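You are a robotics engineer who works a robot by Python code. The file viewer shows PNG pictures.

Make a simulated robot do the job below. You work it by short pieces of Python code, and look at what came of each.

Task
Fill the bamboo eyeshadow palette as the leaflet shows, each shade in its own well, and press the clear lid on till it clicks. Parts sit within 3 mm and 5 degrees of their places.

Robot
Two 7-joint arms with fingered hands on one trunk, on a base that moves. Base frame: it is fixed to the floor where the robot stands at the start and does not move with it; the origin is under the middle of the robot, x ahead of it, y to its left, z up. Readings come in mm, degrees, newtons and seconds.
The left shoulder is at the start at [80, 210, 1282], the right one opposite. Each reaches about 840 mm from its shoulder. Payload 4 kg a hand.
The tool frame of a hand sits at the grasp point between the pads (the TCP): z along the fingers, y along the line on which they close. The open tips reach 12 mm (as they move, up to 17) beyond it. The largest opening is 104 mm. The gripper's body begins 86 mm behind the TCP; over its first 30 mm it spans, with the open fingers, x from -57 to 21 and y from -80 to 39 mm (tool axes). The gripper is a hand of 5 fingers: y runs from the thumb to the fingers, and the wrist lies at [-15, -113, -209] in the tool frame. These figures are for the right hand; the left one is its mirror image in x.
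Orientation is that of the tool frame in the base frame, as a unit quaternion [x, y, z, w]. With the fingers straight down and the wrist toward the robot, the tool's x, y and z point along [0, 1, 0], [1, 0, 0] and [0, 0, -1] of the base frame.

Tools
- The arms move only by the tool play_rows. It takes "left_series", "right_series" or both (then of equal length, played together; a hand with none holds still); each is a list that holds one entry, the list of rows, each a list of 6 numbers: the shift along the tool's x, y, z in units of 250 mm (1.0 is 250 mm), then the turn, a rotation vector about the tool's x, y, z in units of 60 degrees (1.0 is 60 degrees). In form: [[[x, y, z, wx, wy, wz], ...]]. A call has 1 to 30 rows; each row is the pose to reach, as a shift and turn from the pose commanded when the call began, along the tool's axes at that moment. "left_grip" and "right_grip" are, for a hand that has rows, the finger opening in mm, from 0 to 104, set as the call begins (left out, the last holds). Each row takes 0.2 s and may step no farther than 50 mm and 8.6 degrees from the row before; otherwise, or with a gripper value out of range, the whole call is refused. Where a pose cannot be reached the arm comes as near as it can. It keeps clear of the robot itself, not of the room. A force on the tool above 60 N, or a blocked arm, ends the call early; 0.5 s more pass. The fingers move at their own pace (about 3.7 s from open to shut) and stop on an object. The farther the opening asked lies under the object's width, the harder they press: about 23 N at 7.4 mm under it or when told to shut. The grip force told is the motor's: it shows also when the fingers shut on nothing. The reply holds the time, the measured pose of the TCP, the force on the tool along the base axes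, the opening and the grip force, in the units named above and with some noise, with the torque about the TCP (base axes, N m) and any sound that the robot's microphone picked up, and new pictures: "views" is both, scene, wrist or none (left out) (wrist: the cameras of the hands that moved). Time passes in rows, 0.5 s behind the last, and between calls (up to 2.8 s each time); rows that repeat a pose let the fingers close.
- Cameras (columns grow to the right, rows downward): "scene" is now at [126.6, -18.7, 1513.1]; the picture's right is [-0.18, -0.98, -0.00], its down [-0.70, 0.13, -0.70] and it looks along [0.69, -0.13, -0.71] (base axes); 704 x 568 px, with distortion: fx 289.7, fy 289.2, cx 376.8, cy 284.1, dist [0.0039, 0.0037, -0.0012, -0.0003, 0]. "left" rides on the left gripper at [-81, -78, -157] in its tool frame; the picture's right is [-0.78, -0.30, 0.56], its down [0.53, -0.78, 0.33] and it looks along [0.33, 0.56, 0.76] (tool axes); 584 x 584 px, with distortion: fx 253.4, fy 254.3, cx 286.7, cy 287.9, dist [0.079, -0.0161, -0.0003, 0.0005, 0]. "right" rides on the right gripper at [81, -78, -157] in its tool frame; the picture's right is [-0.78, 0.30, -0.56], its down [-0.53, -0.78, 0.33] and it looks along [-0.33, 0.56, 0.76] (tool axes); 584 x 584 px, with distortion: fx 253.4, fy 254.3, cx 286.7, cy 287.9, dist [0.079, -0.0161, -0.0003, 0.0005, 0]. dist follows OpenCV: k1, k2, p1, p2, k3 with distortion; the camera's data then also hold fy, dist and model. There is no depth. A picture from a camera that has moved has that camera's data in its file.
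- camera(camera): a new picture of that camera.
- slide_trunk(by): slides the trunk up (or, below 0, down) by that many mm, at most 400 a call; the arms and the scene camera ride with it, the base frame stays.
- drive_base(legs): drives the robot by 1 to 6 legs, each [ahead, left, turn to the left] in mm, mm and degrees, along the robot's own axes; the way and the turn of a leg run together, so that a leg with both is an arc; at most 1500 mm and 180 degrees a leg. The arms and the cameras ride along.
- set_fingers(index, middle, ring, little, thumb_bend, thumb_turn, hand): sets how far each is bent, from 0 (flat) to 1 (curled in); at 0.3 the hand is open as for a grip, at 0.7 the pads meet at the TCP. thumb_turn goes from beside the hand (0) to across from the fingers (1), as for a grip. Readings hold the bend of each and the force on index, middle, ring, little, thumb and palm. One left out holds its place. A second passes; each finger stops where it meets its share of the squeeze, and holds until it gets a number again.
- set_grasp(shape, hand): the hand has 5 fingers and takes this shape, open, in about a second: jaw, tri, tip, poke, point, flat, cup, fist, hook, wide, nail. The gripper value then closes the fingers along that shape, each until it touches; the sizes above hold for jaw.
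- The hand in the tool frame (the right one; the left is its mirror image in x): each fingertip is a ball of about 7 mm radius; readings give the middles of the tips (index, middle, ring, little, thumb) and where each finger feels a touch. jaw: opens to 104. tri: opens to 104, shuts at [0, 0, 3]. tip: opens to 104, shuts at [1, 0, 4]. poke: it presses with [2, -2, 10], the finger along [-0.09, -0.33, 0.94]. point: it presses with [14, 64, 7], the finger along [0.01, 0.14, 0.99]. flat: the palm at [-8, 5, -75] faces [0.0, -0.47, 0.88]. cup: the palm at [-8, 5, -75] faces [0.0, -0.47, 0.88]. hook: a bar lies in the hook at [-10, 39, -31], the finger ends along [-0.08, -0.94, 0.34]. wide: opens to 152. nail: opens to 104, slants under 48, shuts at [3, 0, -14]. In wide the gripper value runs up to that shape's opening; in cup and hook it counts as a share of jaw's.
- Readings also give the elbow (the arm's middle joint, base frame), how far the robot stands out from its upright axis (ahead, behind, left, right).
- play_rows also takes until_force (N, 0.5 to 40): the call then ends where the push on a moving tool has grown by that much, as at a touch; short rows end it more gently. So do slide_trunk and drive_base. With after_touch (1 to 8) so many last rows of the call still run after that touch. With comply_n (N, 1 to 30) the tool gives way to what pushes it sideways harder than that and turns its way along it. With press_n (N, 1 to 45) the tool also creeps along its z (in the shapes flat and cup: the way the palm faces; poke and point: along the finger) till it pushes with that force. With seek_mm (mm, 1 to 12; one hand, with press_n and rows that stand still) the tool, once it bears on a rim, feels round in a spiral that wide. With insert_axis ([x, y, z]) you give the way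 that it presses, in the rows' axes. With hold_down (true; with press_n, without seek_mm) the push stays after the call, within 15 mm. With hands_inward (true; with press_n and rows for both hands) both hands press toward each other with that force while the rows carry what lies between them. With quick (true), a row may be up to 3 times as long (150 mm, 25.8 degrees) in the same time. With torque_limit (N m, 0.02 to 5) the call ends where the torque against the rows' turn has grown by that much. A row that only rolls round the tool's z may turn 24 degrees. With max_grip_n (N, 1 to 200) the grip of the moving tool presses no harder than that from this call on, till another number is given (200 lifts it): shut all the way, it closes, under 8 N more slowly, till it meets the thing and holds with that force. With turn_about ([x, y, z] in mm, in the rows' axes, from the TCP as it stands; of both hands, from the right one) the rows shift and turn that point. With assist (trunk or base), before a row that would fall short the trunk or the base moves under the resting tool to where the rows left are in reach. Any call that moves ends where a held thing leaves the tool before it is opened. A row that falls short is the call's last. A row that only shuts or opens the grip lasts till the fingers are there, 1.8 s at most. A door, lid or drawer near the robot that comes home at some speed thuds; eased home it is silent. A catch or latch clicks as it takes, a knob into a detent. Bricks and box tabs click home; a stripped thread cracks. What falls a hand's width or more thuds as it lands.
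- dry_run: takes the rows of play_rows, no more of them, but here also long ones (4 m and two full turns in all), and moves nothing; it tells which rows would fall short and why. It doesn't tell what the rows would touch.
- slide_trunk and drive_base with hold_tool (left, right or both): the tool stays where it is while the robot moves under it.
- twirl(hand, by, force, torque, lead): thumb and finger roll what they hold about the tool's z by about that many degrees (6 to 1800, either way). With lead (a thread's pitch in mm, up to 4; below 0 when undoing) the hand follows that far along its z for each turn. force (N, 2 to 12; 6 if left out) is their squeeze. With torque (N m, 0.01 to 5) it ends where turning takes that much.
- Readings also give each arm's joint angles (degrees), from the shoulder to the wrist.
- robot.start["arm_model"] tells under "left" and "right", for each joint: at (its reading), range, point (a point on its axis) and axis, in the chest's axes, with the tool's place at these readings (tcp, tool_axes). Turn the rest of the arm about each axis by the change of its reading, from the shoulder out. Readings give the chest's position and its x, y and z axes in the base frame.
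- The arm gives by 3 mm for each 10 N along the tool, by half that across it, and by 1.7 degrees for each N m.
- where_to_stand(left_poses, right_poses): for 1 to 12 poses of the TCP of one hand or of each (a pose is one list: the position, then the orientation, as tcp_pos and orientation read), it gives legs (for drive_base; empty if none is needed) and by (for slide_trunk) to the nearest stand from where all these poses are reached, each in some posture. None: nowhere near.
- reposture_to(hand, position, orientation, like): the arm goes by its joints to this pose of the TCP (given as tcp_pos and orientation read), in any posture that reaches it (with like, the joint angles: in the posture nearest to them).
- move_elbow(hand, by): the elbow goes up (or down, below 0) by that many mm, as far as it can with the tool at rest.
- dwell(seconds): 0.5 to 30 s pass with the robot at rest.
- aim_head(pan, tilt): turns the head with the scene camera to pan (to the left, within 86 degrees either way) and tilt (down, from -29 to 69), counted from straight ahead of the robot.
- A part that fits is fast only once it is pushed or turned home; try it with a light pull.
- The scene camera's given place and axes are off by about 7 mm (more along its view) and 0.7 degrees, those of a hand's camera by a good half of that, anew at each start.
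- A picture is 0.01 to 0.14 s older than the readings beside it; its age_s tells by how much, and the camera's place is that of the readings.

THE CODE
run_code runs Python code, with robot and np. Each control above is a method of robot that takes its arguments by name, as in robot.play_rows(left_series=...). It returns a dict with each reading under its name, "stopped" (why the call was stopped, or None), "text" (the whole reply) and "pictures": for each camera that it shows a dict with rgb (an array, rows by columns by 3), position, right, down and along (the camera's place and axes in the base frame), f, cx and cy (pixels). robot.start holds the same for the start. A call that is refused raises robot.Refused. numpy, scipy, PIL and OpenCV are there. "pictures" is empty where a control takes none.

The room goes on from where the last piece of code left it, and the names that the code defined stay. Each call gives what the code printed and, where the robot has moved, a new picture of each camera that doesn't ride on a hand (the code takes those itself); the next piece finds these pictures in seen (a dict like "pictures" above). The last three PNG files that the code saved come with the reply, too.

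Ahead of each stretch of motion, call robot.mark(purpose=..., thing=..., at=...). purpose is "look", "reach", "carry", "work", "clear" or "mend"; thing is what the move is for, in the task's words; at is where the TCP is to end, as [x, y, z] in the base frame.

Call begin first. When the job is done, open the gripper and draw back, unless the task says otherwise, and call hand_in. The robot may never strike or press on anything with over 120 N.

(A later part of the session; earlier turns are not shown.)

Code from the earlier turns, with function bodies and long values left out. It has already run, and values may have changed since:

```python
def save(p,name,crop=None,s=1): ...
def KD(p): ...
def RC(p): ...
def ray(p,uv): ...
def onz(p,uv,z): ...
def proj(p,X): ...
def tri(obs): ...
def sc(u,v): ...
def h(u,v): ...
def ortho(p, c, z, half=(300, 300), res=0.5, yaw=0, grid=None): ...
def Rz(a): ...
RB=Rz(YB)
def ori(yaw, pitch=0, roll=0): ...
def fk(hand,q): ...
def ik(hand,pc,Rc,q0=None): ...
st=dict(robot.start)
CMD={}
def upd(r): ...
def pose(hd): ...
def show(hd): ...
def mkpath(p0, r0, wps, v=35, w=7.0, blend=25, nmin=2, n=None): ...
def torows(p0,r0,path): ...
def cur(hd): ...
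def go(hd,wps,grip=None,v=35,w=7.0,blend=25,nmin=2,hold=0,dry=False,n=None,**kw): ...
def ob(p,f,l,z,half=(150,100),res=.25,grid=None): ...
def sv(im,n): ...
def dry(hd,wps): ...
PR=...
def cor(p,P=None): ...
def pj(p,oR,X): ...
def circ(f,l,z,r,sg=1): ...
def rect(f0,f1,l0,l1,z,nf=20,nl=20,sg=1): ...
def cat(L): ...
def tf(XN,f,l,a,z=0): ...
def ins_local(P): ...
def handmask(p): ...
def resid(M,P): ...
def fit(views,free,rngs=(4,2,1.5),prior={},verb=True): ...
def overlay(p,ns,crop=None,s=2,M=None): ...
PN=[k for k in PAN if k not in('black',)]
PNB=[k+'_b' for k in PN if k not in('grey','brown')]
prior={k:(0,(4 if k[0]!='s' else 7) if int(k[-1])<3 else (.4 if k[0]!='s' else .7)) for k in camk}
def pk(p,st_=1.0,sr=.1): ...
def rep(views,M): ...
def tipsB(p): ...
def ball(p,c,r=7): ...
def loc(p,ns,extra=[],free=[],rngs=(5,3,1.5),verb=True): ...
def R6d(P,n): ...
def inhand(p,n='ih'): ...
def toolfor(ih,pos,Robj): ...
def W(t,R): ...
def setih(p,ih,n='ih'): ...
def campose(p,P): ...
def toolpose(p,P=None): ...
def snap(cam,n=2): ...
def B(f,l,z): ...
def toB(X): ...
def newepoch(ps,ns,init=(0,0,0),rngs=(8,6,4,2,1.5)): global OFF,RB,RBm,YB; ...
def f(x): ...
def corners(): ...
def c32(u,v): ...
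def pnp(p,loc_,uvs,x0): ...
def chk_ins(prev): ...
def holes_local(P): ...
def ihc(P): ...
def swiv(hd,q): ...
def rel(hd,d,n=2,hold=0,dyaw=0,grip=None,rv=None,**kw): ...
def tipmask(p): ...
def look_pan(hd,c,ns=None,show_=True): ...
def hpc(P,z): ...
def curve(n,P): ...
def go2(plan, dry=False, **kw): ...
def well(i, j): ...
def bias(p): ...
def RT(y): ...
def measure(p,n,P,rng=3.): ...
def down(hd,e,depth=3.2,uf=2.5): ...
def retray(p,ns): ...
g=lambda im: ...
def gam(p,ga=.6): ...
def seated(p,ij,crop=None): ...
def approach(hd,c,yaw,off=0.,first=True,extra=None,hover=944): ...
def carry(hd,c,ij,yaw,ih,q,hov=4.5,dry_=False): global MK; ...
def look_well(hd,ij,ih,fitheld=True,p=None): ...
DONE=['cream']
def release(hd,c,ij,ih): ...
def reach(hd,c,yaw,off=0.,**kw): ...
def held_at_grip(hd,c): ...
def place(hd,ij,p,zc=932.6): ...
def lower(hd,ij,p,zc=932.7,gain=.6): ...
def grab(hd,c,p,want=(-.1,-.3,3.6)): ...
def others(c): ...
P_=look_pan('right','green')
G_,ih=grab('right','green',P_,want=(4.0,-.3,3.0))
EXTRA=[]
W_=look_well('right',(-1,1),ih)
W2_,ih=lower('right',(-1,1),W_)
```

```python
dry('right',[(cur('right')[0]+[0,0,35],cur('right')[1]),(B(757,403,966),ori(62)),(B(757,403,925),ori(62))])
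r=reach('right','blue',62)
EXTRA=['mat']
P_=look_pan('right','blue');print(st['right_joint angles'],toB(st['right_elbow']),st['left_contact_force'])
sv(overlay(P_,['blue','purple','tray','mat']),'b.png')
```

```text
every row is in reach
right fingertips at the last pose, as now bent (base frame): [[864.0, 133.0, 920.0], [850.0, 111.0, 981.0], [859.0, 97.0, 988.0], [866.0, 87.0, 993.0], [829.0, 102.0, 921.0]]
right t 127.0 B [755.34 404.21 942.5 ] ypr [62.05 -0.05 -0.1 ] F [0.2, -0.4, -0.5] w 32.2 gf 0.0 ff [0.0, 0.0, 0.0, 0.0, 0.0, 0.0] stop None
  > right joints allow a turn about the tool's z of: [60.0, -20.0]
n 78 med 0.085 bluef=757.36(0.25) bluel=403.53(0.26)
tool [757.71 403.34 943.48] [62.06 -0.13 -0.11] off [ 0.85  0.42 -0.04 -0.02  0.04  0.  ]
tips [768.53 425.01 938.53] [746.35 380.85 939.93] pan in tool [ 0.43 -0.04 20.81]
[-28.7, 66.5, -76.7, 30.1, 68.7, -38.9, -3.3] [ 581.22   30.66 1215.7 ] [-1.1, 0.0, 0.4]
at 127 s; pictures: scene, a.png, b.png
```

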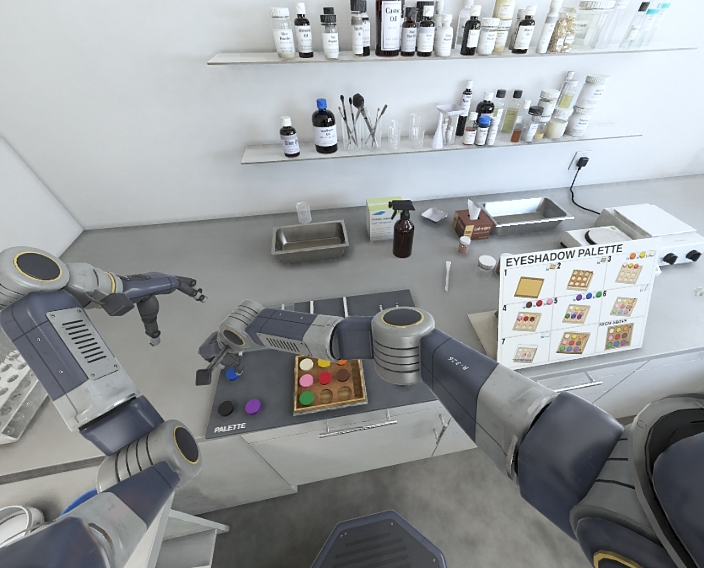

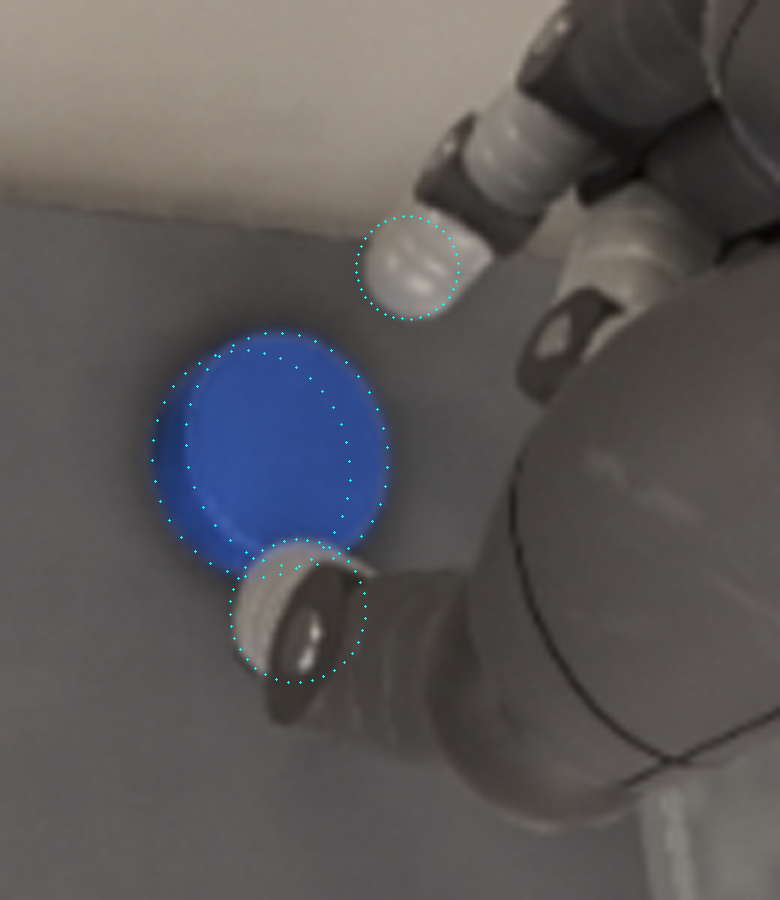

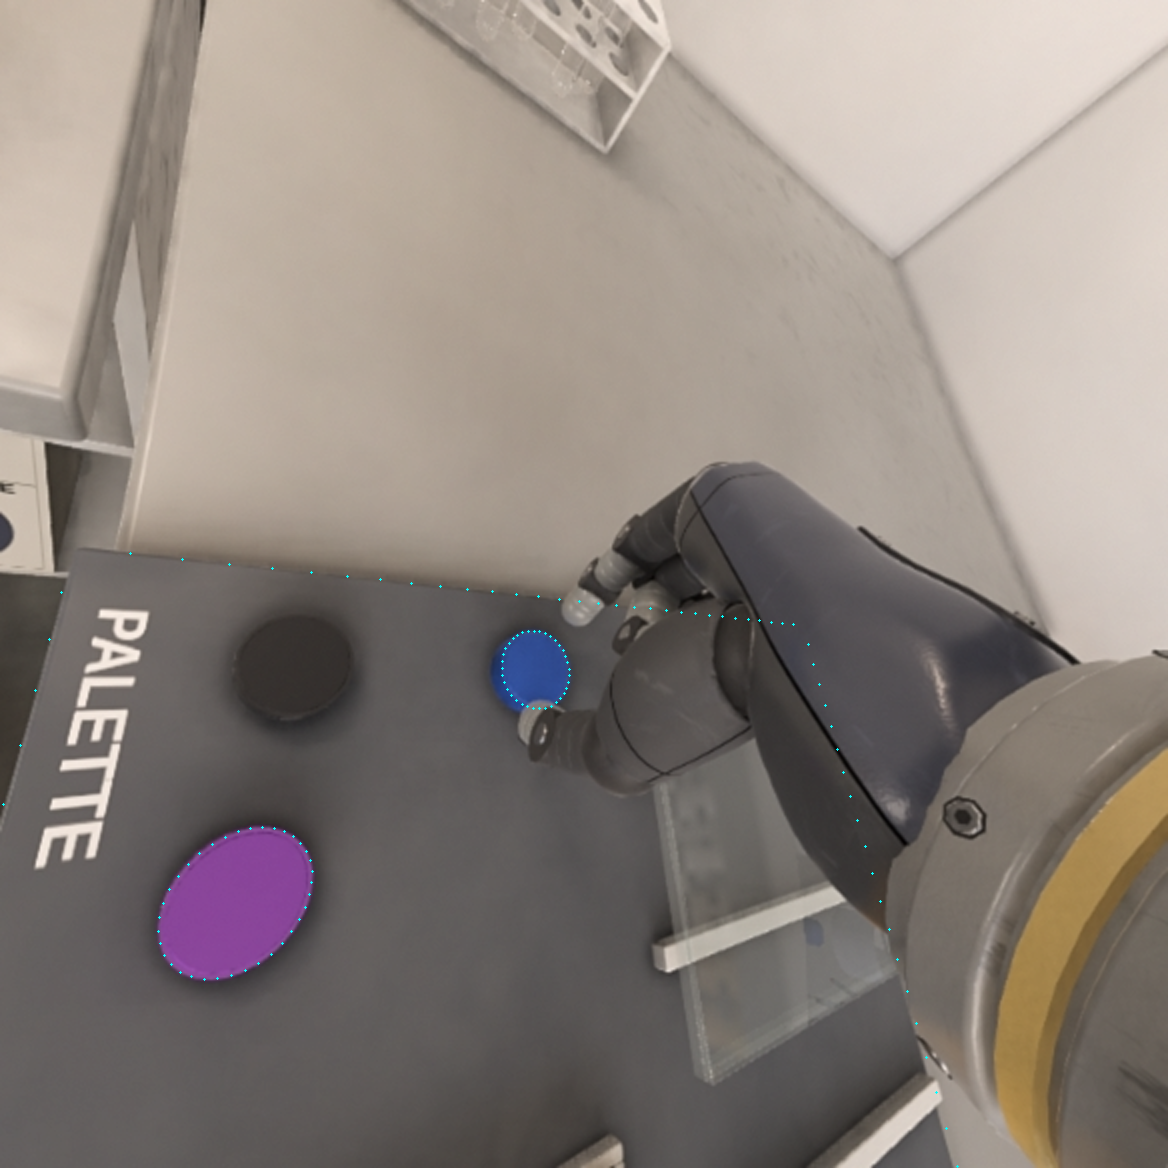

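```python
RP_blue=P_
G_,ih=grab('right','blue',P_);RG_blue=G_
EXTRA=[]
carry('right','blue',(-1,0),60,ih,G_)
W_=look_well('right',(-1,0),ih);print('bias',bias(W_))
```

```text
right t 128.1 B [756.01 403.62 927.9 ] ypr [62.26 -0.15 -0.06] F [-0.7, -0.7, -0.2] w 41.6 gf 0.1 ff [0.1, 0.1, 0.0, 0.1, 0.0, 0.1] stop None
  > right joints allow a turn about the tool's z of: [0.0, 0.0]
n 74 med 0.105 bluef=756.85(0.29) bluel=403.67(0.23)
tool [757.14 403.49 926.79] [62.21 -0.06 -0.06] off [ 0.57 -0.47  0.22 -0.01  0.01 -0.01]
tips [769.19 426.98 922.42] [744.68 378.75 923.16] pan in tool [0.35 0.03 4.13]
residual [-0.25  0.5  -0.53]
right t 129.4 B [755.92 403.58 928.4 ] ypr [62.26 -0.15 -0.06] F [0.2, 1.1, 1.0] w 30.0 gf 5.1 ff [2.6, 0.1, 0.0, 0.1, 2.7, 0.0] stop None
  tips [0.5, 20.9, 2.8] [0.8, -19.8, 3.4] M [-0.02, 0.0, -0.02]
  > right_mean force: [0.0, -0.09, 0.24]
  > right_touch: [[0.4, 17.1, 5.7], -, -, -, [-0.7, -14.8, 6.1]]
n 65 med 0.094 bluef=757.13(0.30) bluel=403.90(0.26)
tool [757.02 403.52 927.48] [62.2  -0.09 -0.06] off [ 0.58 -0.41  0.47 -0.    0.01 -0.01]
tips [766.33 422.24 924.71] [747.09 386.38 924.05] pan in tool [0.09 0.38 4.82]
in hand [0.23 0.19 4.82]
right t 130.4 B [746.64 377.94 960.5 ] ypr [62.05 -0.2  -0.16] F [-0.6, -0.7, -0.3] w 22.7 gf 1.9 ff [0.1, 0.0, 0.0, 0.0, 0.0, 0.0] stop stopped in row 3 (right hand): the held thing left the tool; the commanded pose is now the measured one
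  > right joints allow a turn about the tool's z of: [80.0, -40.0]
  > stopped in row 3 (right hand): the held thing left the tool; the commanded pose is now the measured one
[-19.8, 66.8, -82.0, 44.6, 64.1, -41.8, 5.8]
Traceback (most recent call last):
  File "code75", line 6, in <module>
    W_=look_well('right',(-1,0),ih);print('bias',bias(W_))
  File "code55", line 13, in look_well
    print('n',len(Mi[0]['i']),'med',np.median(abs(np.concatenate(resid(Mi,PR)))).round(2),'tool',t,(Rot.from_matrix(R)*R0.inv()).as_euler('ZYX',degrees=True),'off',np.array([PR['p%d_%d'%(p['id'],i)] for i in range(6)]),'tray/ins',np.array([PR[k] for k in('tf','tl','ta','ihf','ihl','iha')]))
                  ~~^^^
IndexError: list index out of range
at 130 s; pictures: scene, a.png, grip.png
```

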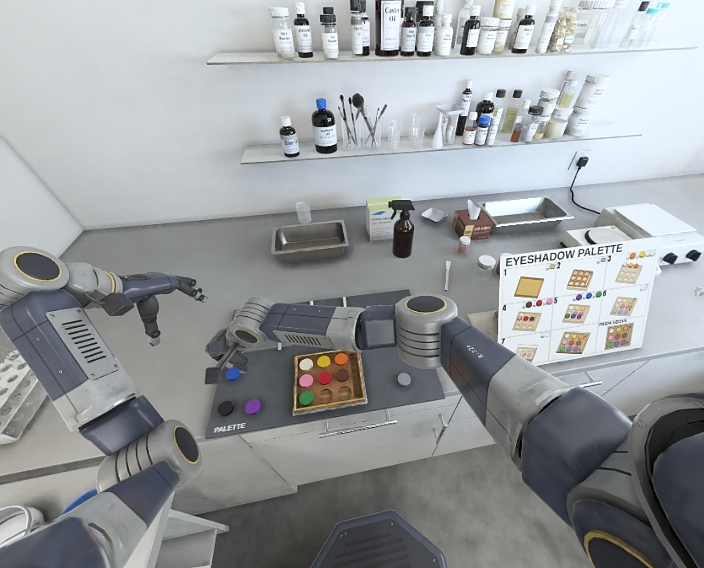

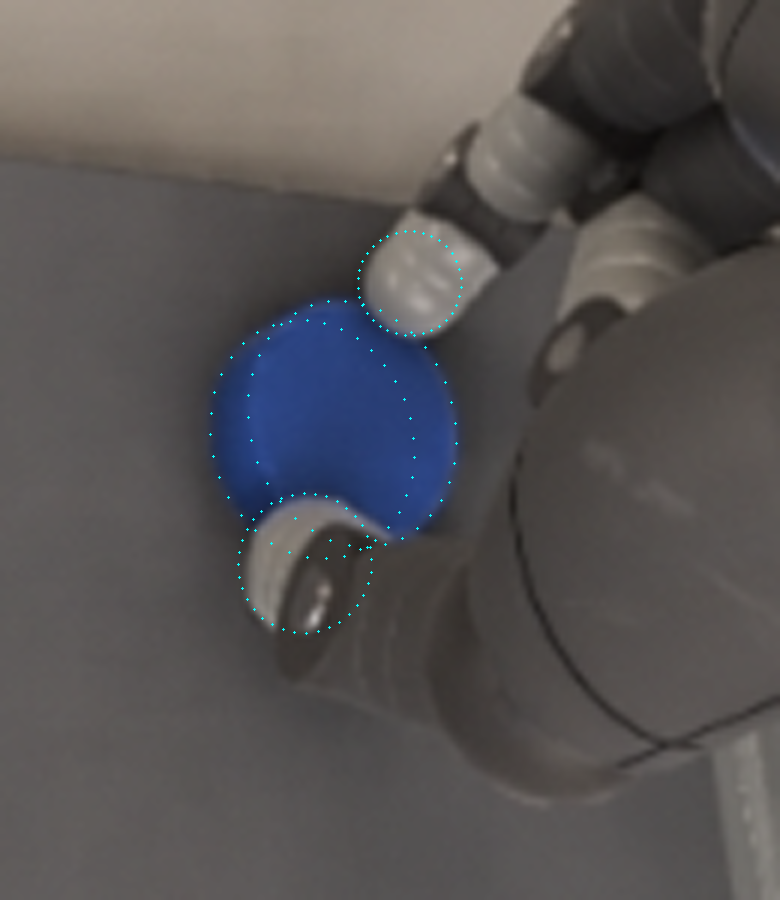

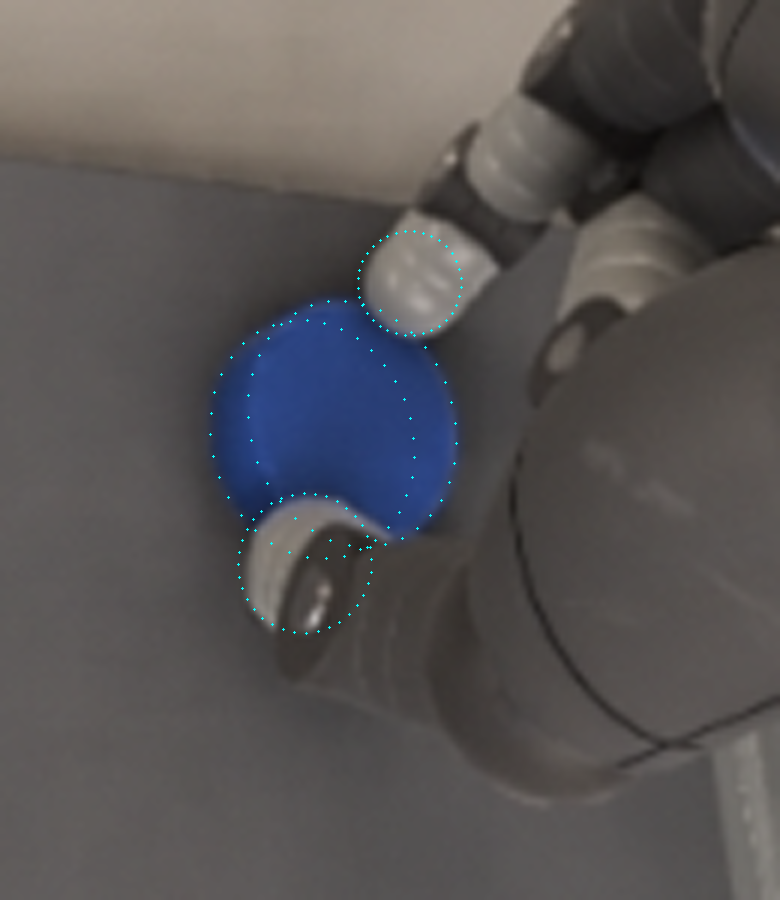

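```python
EXTRA=['mat']
P_=look_pan('right','blue');print([PR[k] for k in('tf','tl','ta','ihf','ihl','iha')])
sv(overlay(P_,['blue','purple','tray','mat']),'b.png')
```

```text
n 129 med 0.122 bluef=756.55(0.29) bluel=402.89(0.24)
tool [747.22 378.88 962.58] [62.15 -0.24 -0.18] off [ 0.52  0.75 -0.1  -0.    0.02 -0.03]
tips [754.8  394.91 959.25] [740.37 364.41 961.01] pan in tool [ 3.09 25.43 40.01]
[705.0239291605709, 170.77870674214532, -0.16874978138688262, 705.1882922511528, 180.65835855086172, 180.19078526363157]
at 130 s; pictures: a.png, b.png
```

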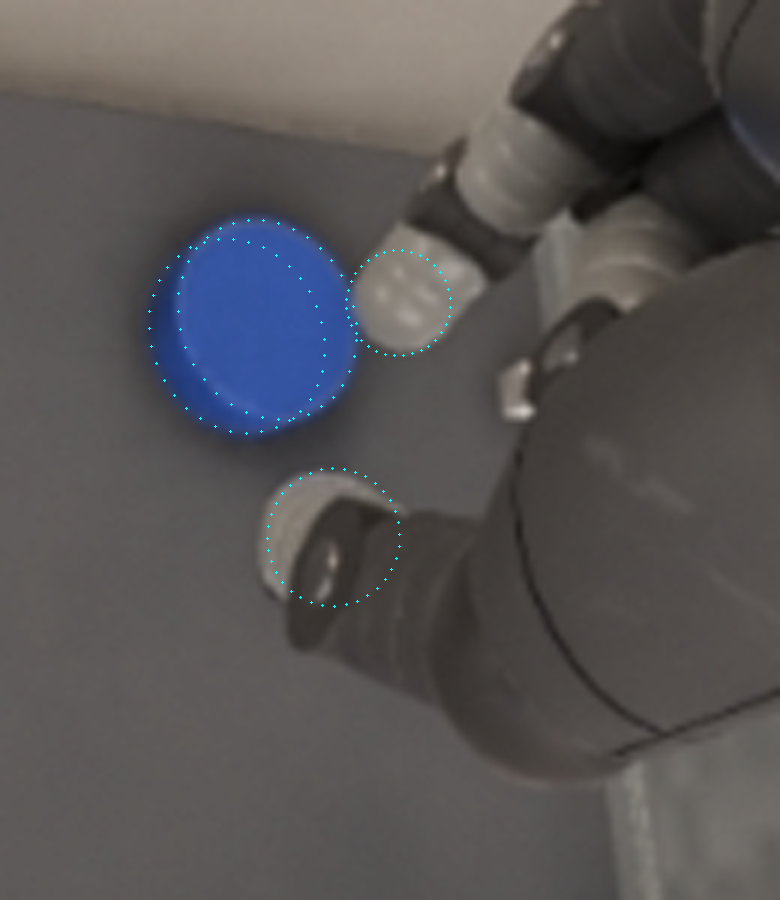

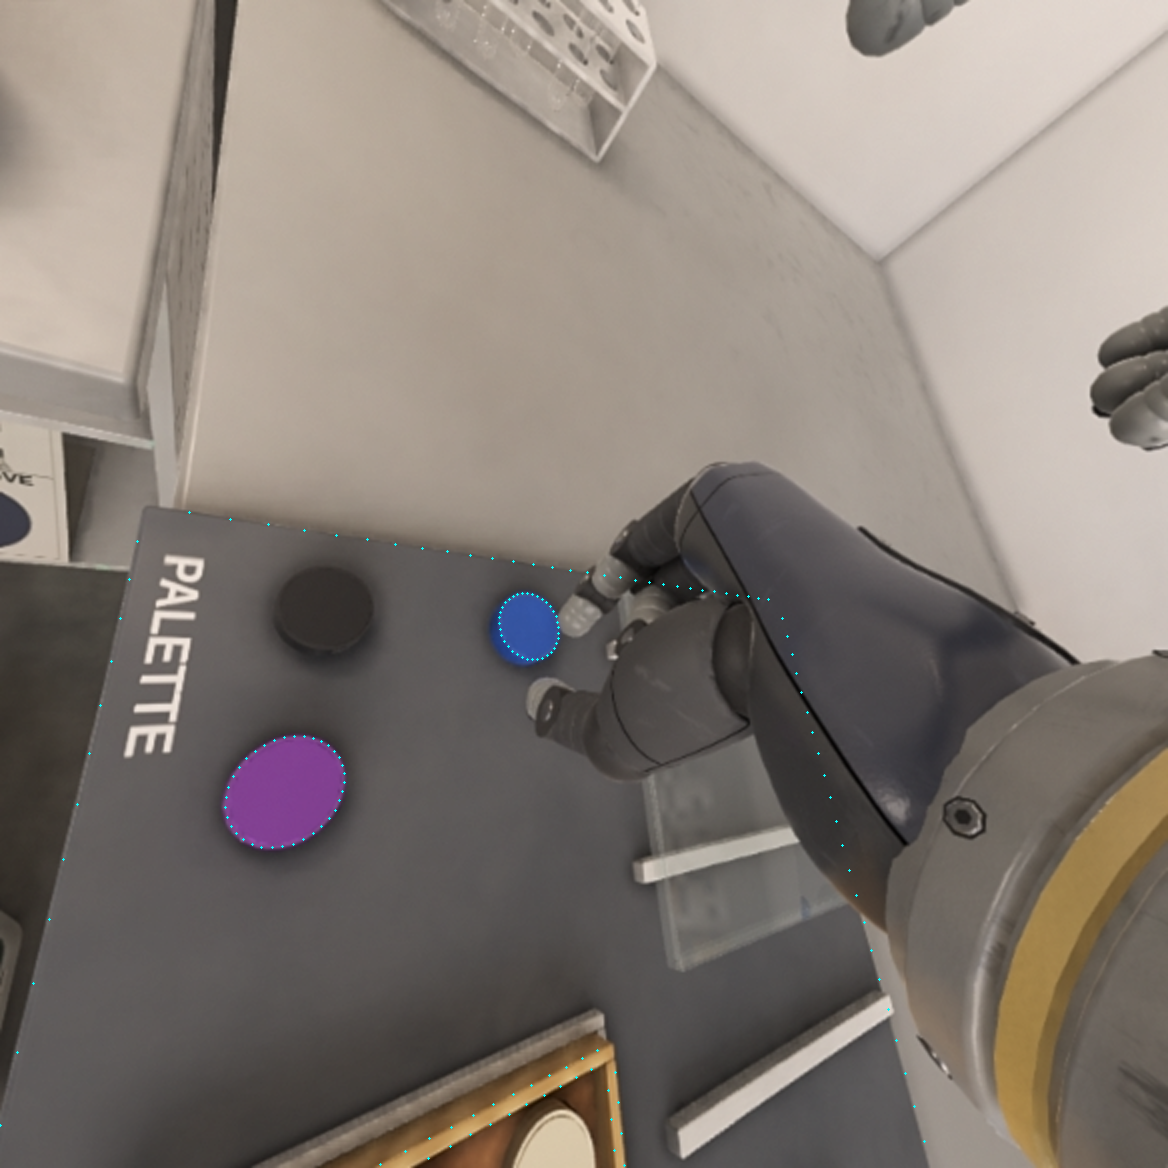

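```python
RP_blue2=P_
robot.mark(purpose='mend',thing='blue shade',at=B(756.6,403,925).tolist())
def closeon(hd,c,want):
    q=look_pan(hd,c,show_=False)
    t,R=toolpose(q);d=np.array([PR[c+'f'],PR[c+'l'],PR['zp']])-R@want-t;print('residual',d)
    assert np.linalg.norm(d)<3.2
    d=d*[.6,.6,.9]*np.array([abs(d[0])>1.2,abs(d[1])>1.2,d[2]<-.6 or d[2]>1.1])
    rel(hd,d,1,hold=2 if d.any() else 0,grip=20,max_grip_n=5)
    assert 24<st[hd+'_width']<32 and st[hd+'_finger forces'][0]>1 and st[hd+'_finger forces'][4]>1
    q,ih=held_at_grip(hd,c);assert ih[0][2]<4.3;return q,ih
want=np.array([-.1,-.3,2.8])
t,R=toolpose(P_);d=np.array([PR['bluef'],PR['bluel'],PR['zp']])-R@want-t
p0,r0=cur('right');go('right',[(p0+RB.apply(d+[0,0,20]),r0),(p0+RB.apply(d),r0)],v=11,blend=6,grip=42)
G_,ih=closeon('right','blue',want)
```

```text
right t 132.2 B [755.84 404.31 922.  ] ypr [62.26 -0.15 -0.06] F [0.9, -0.6, 0.1] w 42.2 gf 0.0 ff [0.0, 0.0, 0.0, 0.0, 0.1, 0.1] stop None
  > right joints allow a turn about the tool's z of: [0.0, 0.0]
n 74 med 0.08 bluef=756.14(0.28) bluel=402.53(0.22)
tool [756.81 403.35 923.09] [62.16 -0.06 -0.13] off [ 1.    0.4  -0.17  0.    0.01 -0.01]
tips [770.25 427.92 919.02] [742.56 377.63 920.66] pan in tool [ 0.21 -1.04  0.43]
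residual [-0.63 -0.51  2.37]
right t 133.2 B [755.88 405.29 924.9 ] ypr [62.26 -0.2  -0.16] F [0.1, 1.1, -0.2] w 29.0 gf 5.1 ff [2.5, 0.0, 0.1, 0.1, 2.3, 0.0] stop None
  tips [0.0, 21.1, 3.7] [-0.5, -22.2, 3.4] M [-0.03, 0.01, 0.01]
  > right_mean force: [-0.09, 0.07, 0.33]
  > right_touch: [[-0.1, 15.6, 5.4], -, -, -, [-0.4, -15.6, 4.9]]
n 68 med 0.109 bluef=756.22(0.28) bluel=403.27(0.24)
tool [757.19 403.24 926.05] [62.16 -0.15 -0.14] off [ 0.22 -0.55 -0.34 -0.01  0.   -0.01]
tips [767.06 421.9  922.41] [747.28 383.38 922.6 ] pan in tool [ 0.88 -0.44  3.38]
in hand [ 1.05 -0.5   3.38]
at 133 s; pictures: scene, a.png, grip.png
```

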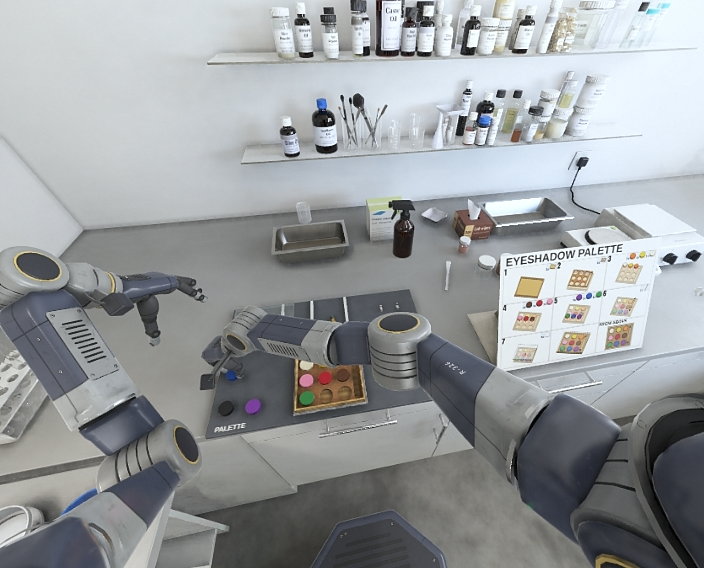

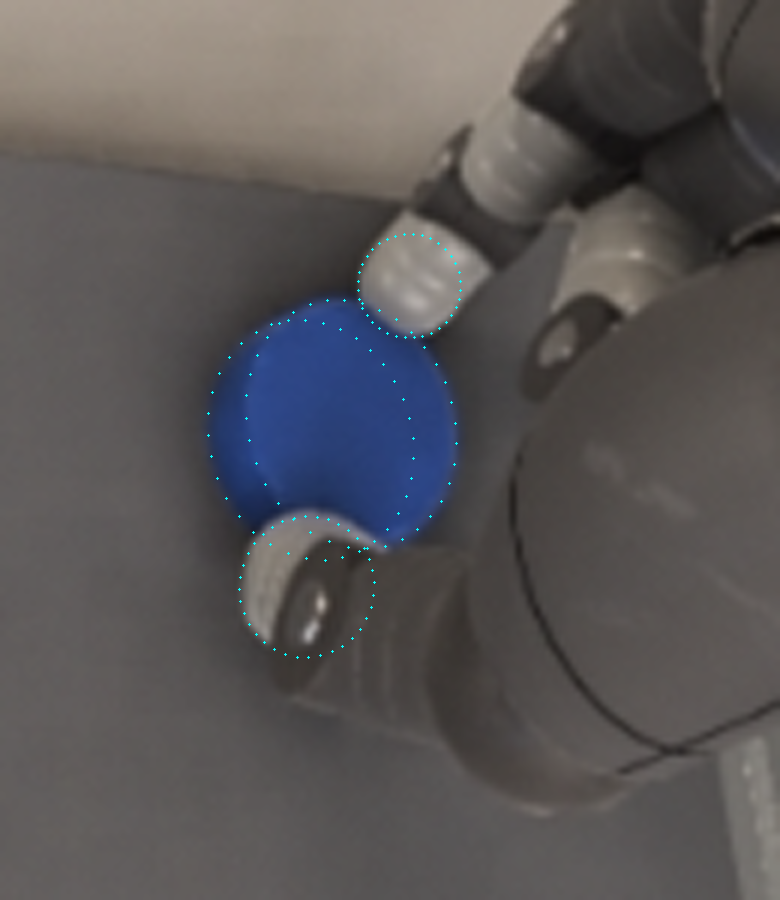

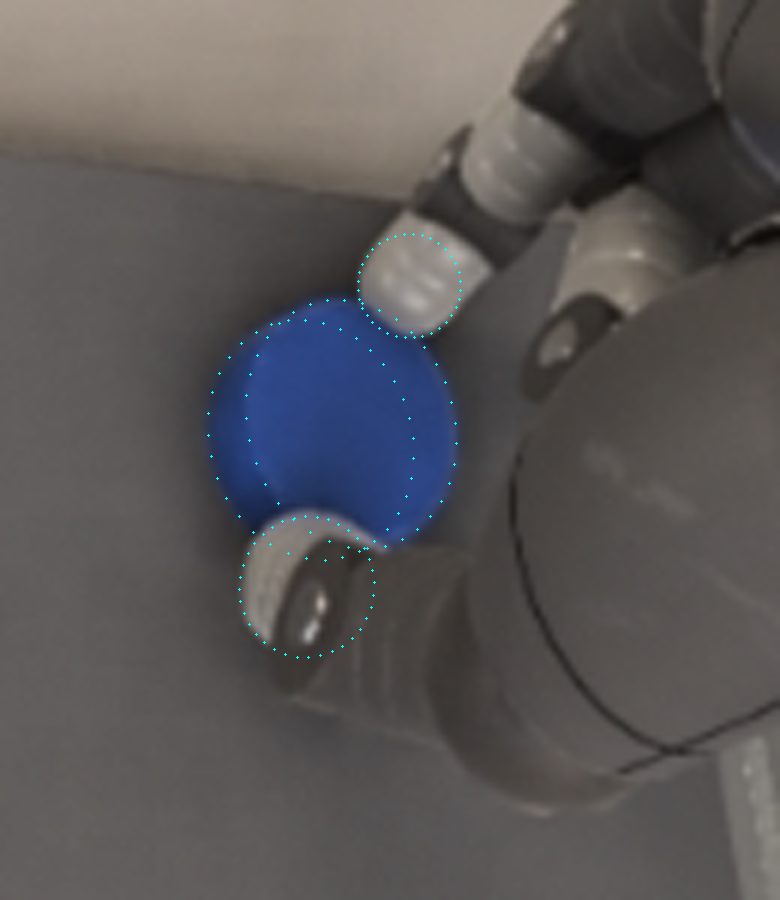

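```python
robot.mark(purpose='carry',thing='blue shade',at=B(661,181,933).tolist())
r=rel('right',(0,0,12),2)
q=snap('right');pk(q);tipmask(q);loc(q,others('blue')+['tray']);setih(q,ih,'h')
sv(overlay(q,['held','held_b'],(220,260,350,410),6),'a.png')
```

```text
right t 134.3 B [756.33 404.71 937.5 ] ypr [62.26 -0.2  -0.16] F [-1.1, -0.9, 0.4] w 20.4 gf 0.0 ff [0.0, 0.1, 0.0, 0.0, 0.0, 0.0] stop stopped in row 2 (right hand): the held thing left the tool; the commanded pose is now the measured one
  tips [1.1, 17.1, 4.3] [0.0, -16.9, 2.6] M [0.04, 0.02, 0.01]
  > stopped in row 2 (right hand): the held thing left the tool; the commanded pose is now the measured one
n 49 med 0.218 
tool [757.45 403.25 937.66] [62.13 -0.08 -0.18] off [ 0.65  1.11  0.19 -0.05  0.07  0.02]
at 134 s; pictures: scene, a.png
```

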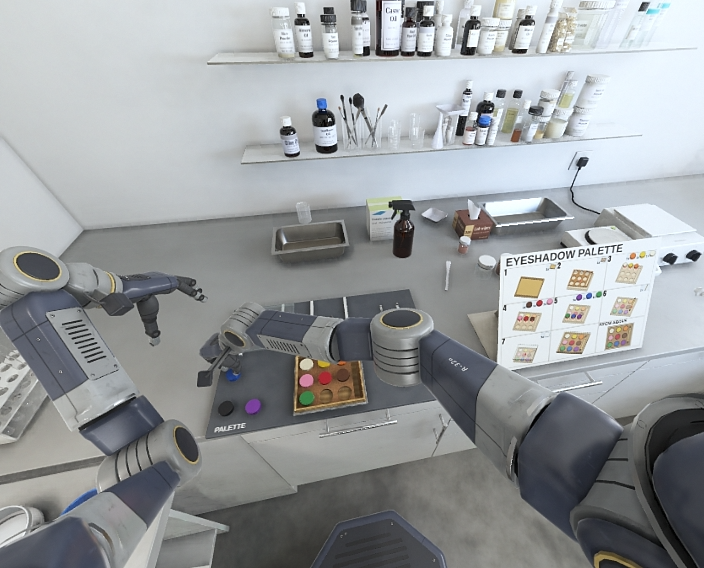

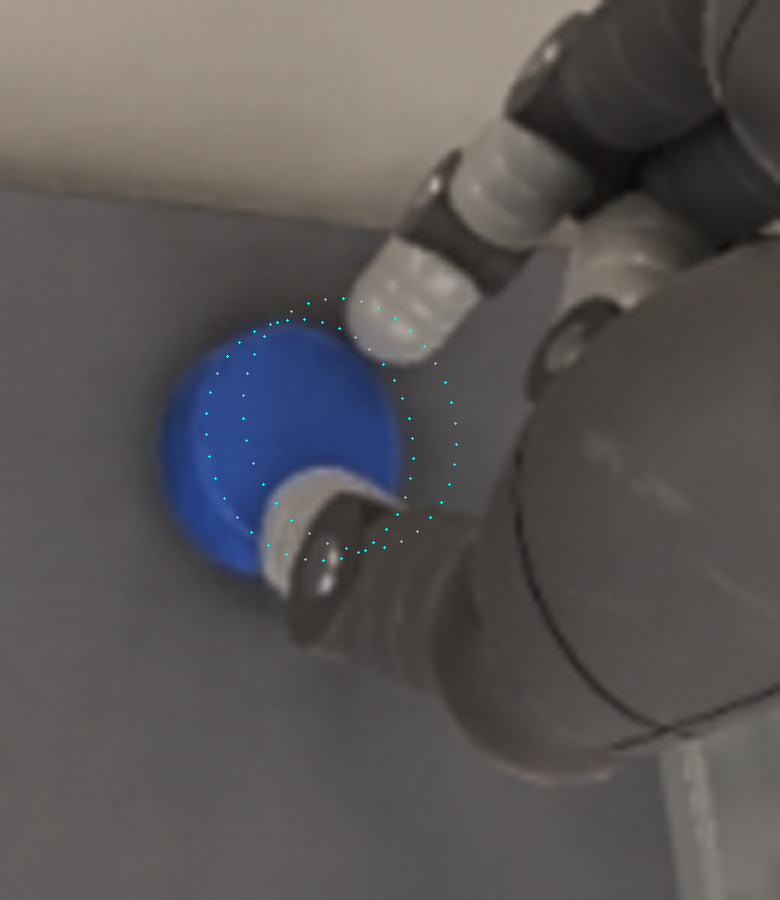

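```python
P_=look_pan('right','blue')
robot.mark(purpose='mend',thing='blue shade',at=B(PR['bluef'],PR['bluel'],923).tolist())
want=np.array([-.1,-.3,-1.5])
t,R=toolpose(P_);d=np.array([PR['bluef'],PR['bluel'],PR['zp']])-R@want-t;print(d)
p0,r0=cur('right')
path=[(p0+RB.apply(d*[.5,.5,0]),r0),(p0+RB.apply(d*[.9,.9,.05]),r0),(p0+RB.apply(d*[.9,.9,.15]),r0)]+[(p0+RB.apply(d*[.9,.9,k]),r0) for k in(.3,.5,.7,.85,1)]
r=upd(robot.play_rows(right_series=[torows(p0,r0,path)],right_grip=41,until_force=2.5));CMD.pop('right',None);show('right');print(st.get('right_touch'))
P_=look_pan('right','blue')
```

```text
n 74 med 0.159 bluef=755.28(0.26) bluel=402.92(0.28)
tool [757.44 403.27 937.72] [62.13 -0.08 -0.18] off [ 0.64  1.12  0.26 -0.05  0.07  0.02]
tips [764.48 418.9  933.45] [749.55 388.33 935.1 ] pan in tool [ 1.79 -1.34 15.05]
[ -2.1   -0.04 -16.56]
right t 136.3 B [755.47 404.7  921.3 ] ypr [62.26 -0.2  -0.16] F [-0.3, 0.1, 1.5] w 41.9 gf 0.0 ff [1.9, 0.0, 0.0, 0.0, 0.1, 0.0] stop None
[[2.3, 29.2, 12.3], None, None, None, None]
n 71 med 0.083 bluef=755.15(0.27) bluel=403.11(0.23)
tool [756.13 403.68 922.42] [62.16 -0.2  -0.16] off [ 0.76 -0.49  0.02 -0.01  0.01 -0.01]
tips [768.35 427.21 918.72] [743.21 379.41 920.82] pan in tool [ 0.6  -0.96 -0.25]
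at 136 s; pictures: scene, a.png
```

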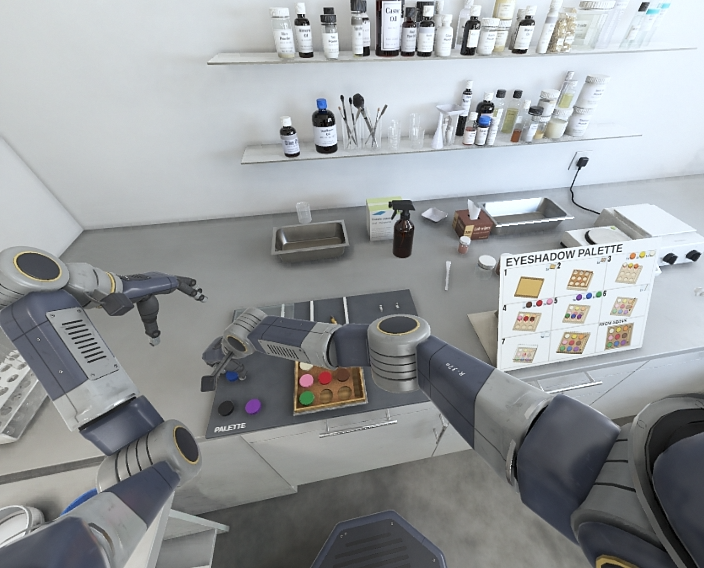

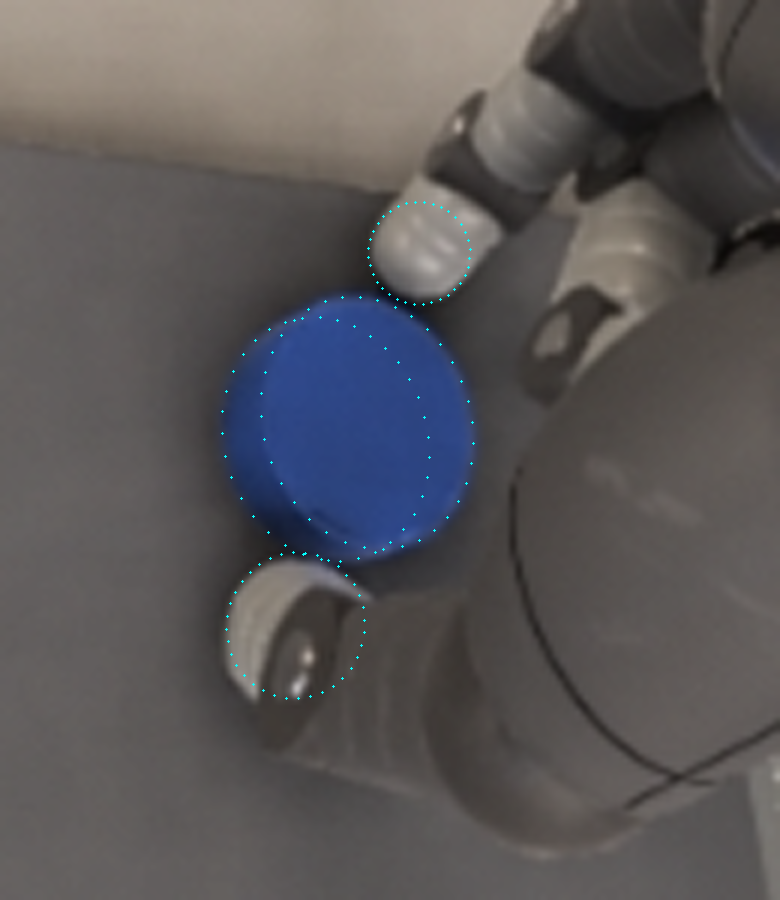

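```python
r=rel('right',(-.4,-.3,1.2),1,hold=3,grip=20,max_grip_n=5)
zp0,zm0=PR['zp'],PR['zm']
G_=look_pan('right','blue')
PR.update(hf=PR['bluef'],hl=PR['bluel'],hz=PR['zp']-1.8,ha=0.,hp=0.,hr=0.)
fit([(G_,['held','held_b'])],['hf','hl'],(3,1.5),prior,False);ih=inhand(G_,'h');print(ih[0])
```

```text
right t 137.6 B [755.34 404.21 921.5 ] ypr [62.26 -0.2  -0.16] F [1.4, 0.5, 1.8] w 29.4 gf 5.1 ff [5.0, 0.0, 0.1, 0.1, 3.9, 0.0] stop None
  tips [0.4, 22.4, 3.9] [0.1, -21.4, 2.8] M [0.03, -0.03, 0.05]
  > right_mean force: [0.88, 0.23, 1.22]
  > right_touch: [[0.3, 17.5, 5.6], -, -, -, [0.6, -15.1, 3.2]]
n 65 med 0.097 bluef=755.50(0.27) bluel=404.36(0.27)
tool [755.26 403.48 922.5 ] [62.23 -0.12 -0.12] off [ 1.3  -0.64 -0.04 -0.01  0.01 -0.01]
tips [765.35 423.49 918.64] [745.21 384.6  919.65] pan in tool [ 0.2   0.89 -0.17]
[-0.65  1.82  1.64]
at 138 s; pictures: scene, a.png
```

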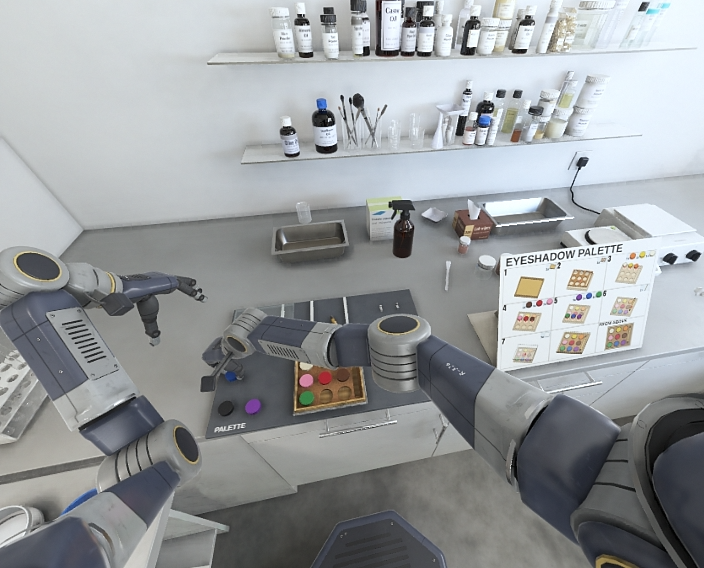

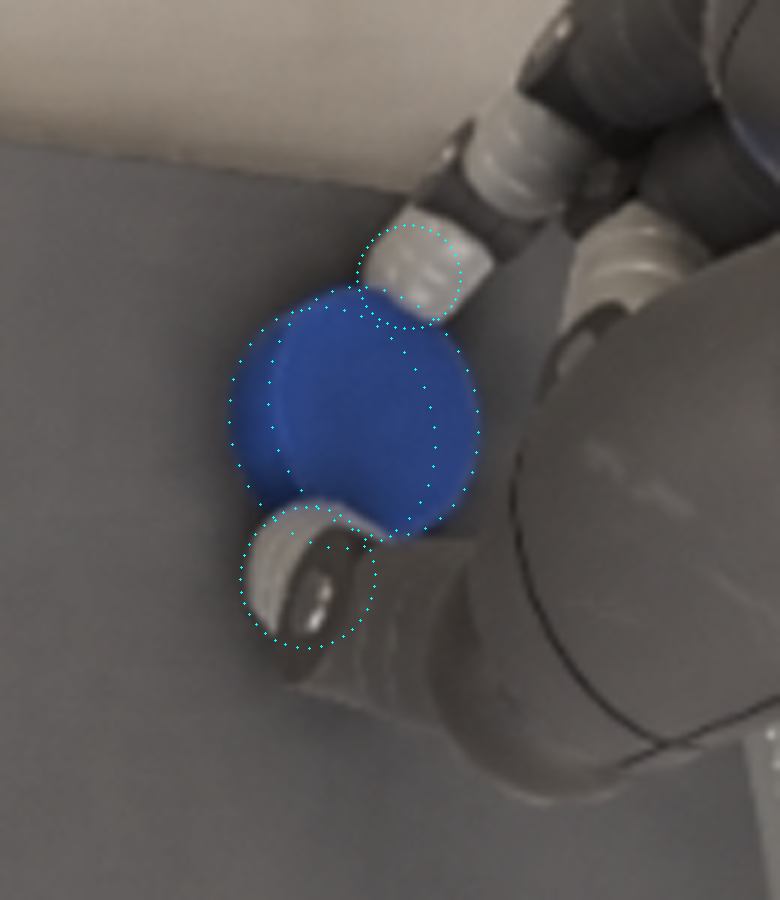

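```python
EXTRA=[]
r=carry('right','blue',(-1,0),60,ih,G_,hov=5.5)
assert not r['stopped']
W_=look_well('right',(-1,0),ih);print('bias',bias(W_))
sv(overlay(W_,['tray','ih','purple','grey']),'b.png')
```

```text
right t 141.4 B [658.36 179.21 937.1 ] ypr [60.    0.16 -0.2 ] F [0.3, 0.4, -0.4] w 27.8 gf 4.9 ff [4.2, 0.0, 0.1, 0.0, 4.4, 0.0] stop None
  > right joints allow a turn about the tool's z of: [110.0, -170.0]
[28.9, 54.0, -102.0, 95.6, 41.3, -48.2, 18.7]
n 48 med 0.11 tool [659.2  178.81 938.46] [59.9   0.14 -0.27] off [0.66 1.32 0.07 0.04 0.   0.01] tray/ins [704.64 170.48  -0.21 704.89 180.62 180.09]
 held n [13, 11] med 0.07 slip [ 0.04 -0.72  0.  ]
 well - pan bottom [ 0.33  1.27 -6.04] (rigid [ 0.36  0.55 -6.04] ) tips [670.1  198.37 934.5 ] [649.27 160.05 936.21]
bias [ 0.57  0.91 -0.53]
at 141 s; pictures: scene, a.png, b.png
```

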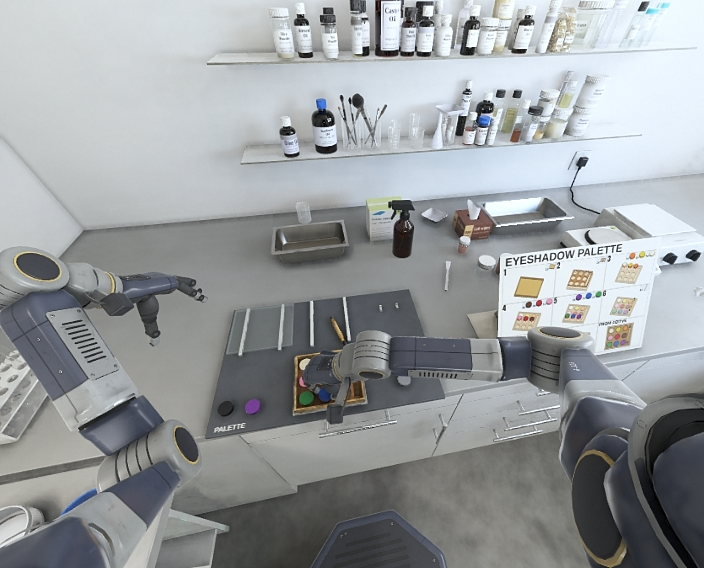

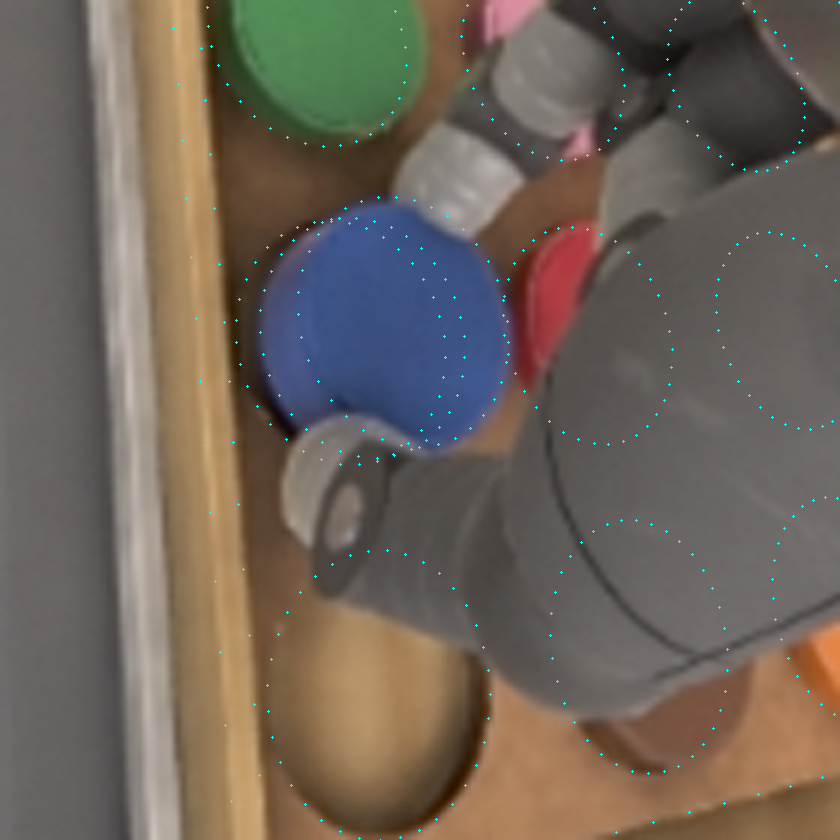

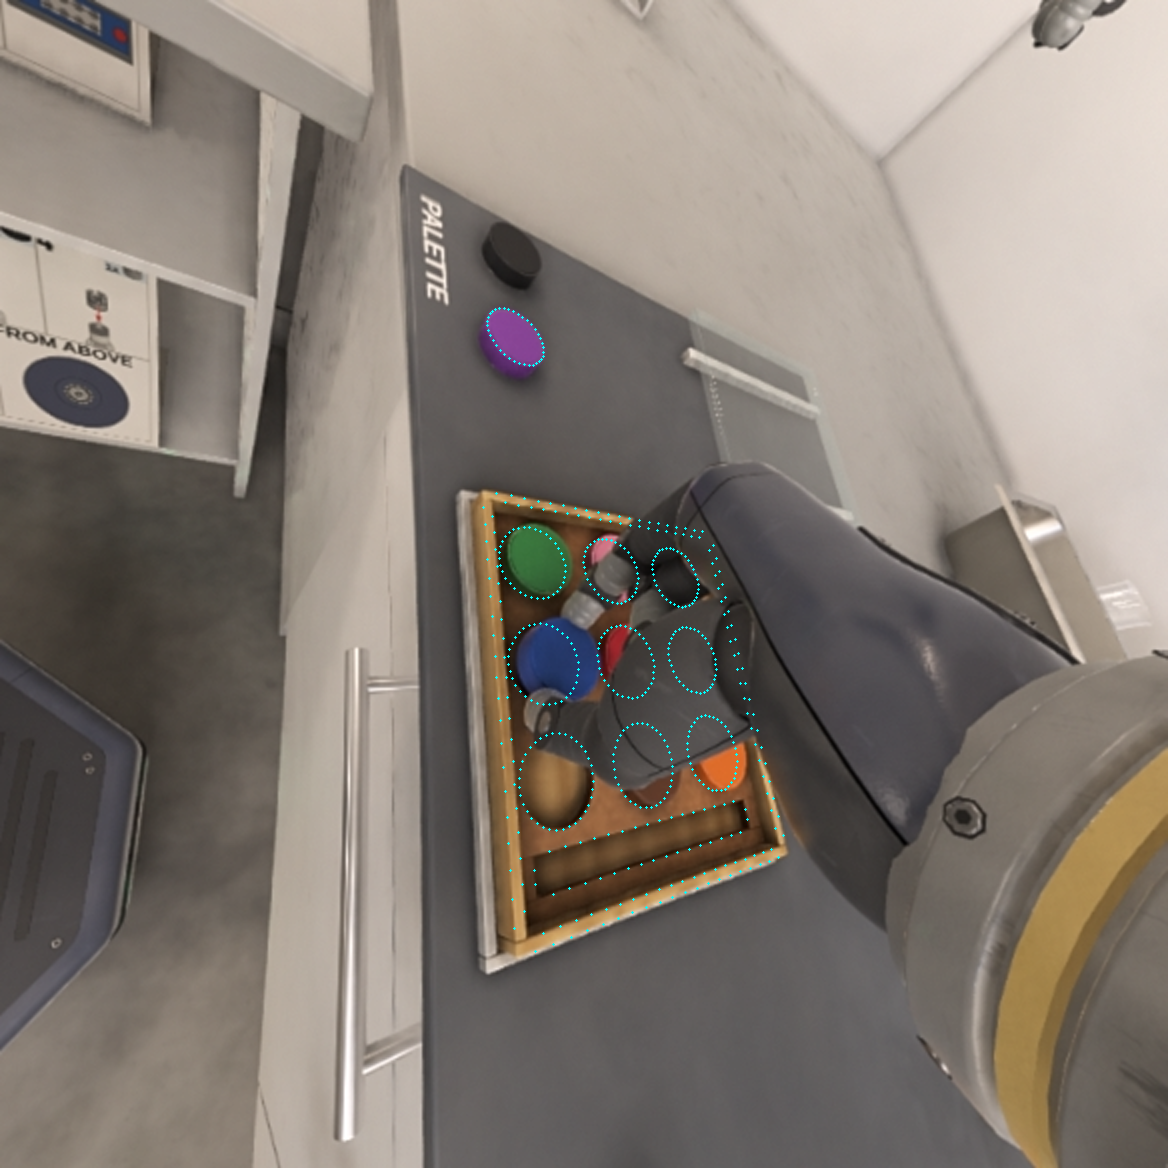

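```python
W2_,ih=lower('right',(-1,0),W_,zc=932.2,gain=.75);print(st['right_touch'])
```

```text
right t 142.6 B [657.84 179.98 931.8 ] ypr [60.    0.16 -0.2 ] F [1.3, -0.1, 0.7] w 27.8 gf 5.1 ff [5.1, 0.0, 0.1, 0.0, 4.4, 0.0] stop None
  > right joints allow a turn about the tool's z of: [110.0, -170.0]
n 47 med 0.12 tool [659.09 180.61 932.88] [59.94  0.27 -0.21] off [ 0.87  0.6  -0.06  0.02  0.02  0.03] tray/ins [704.89 170.69  -0.16 705.13 180.87 180.12]
 held n [13, 4] med 0.09 slip [-0.08 -0.05  0.  ]
 well - pan bottom [ 0.77 -0.25 -0.46] (rigid [ 0.69 -0.3  -0.46] ) tips [669.97 200.18 928.88] [649.17 161.85 930.69]
[[0.1, 17.7, 5.0], None, None, None, [-1.2, -14.8, 3.6]]
at 143 s; pictures: scene, a.png
```

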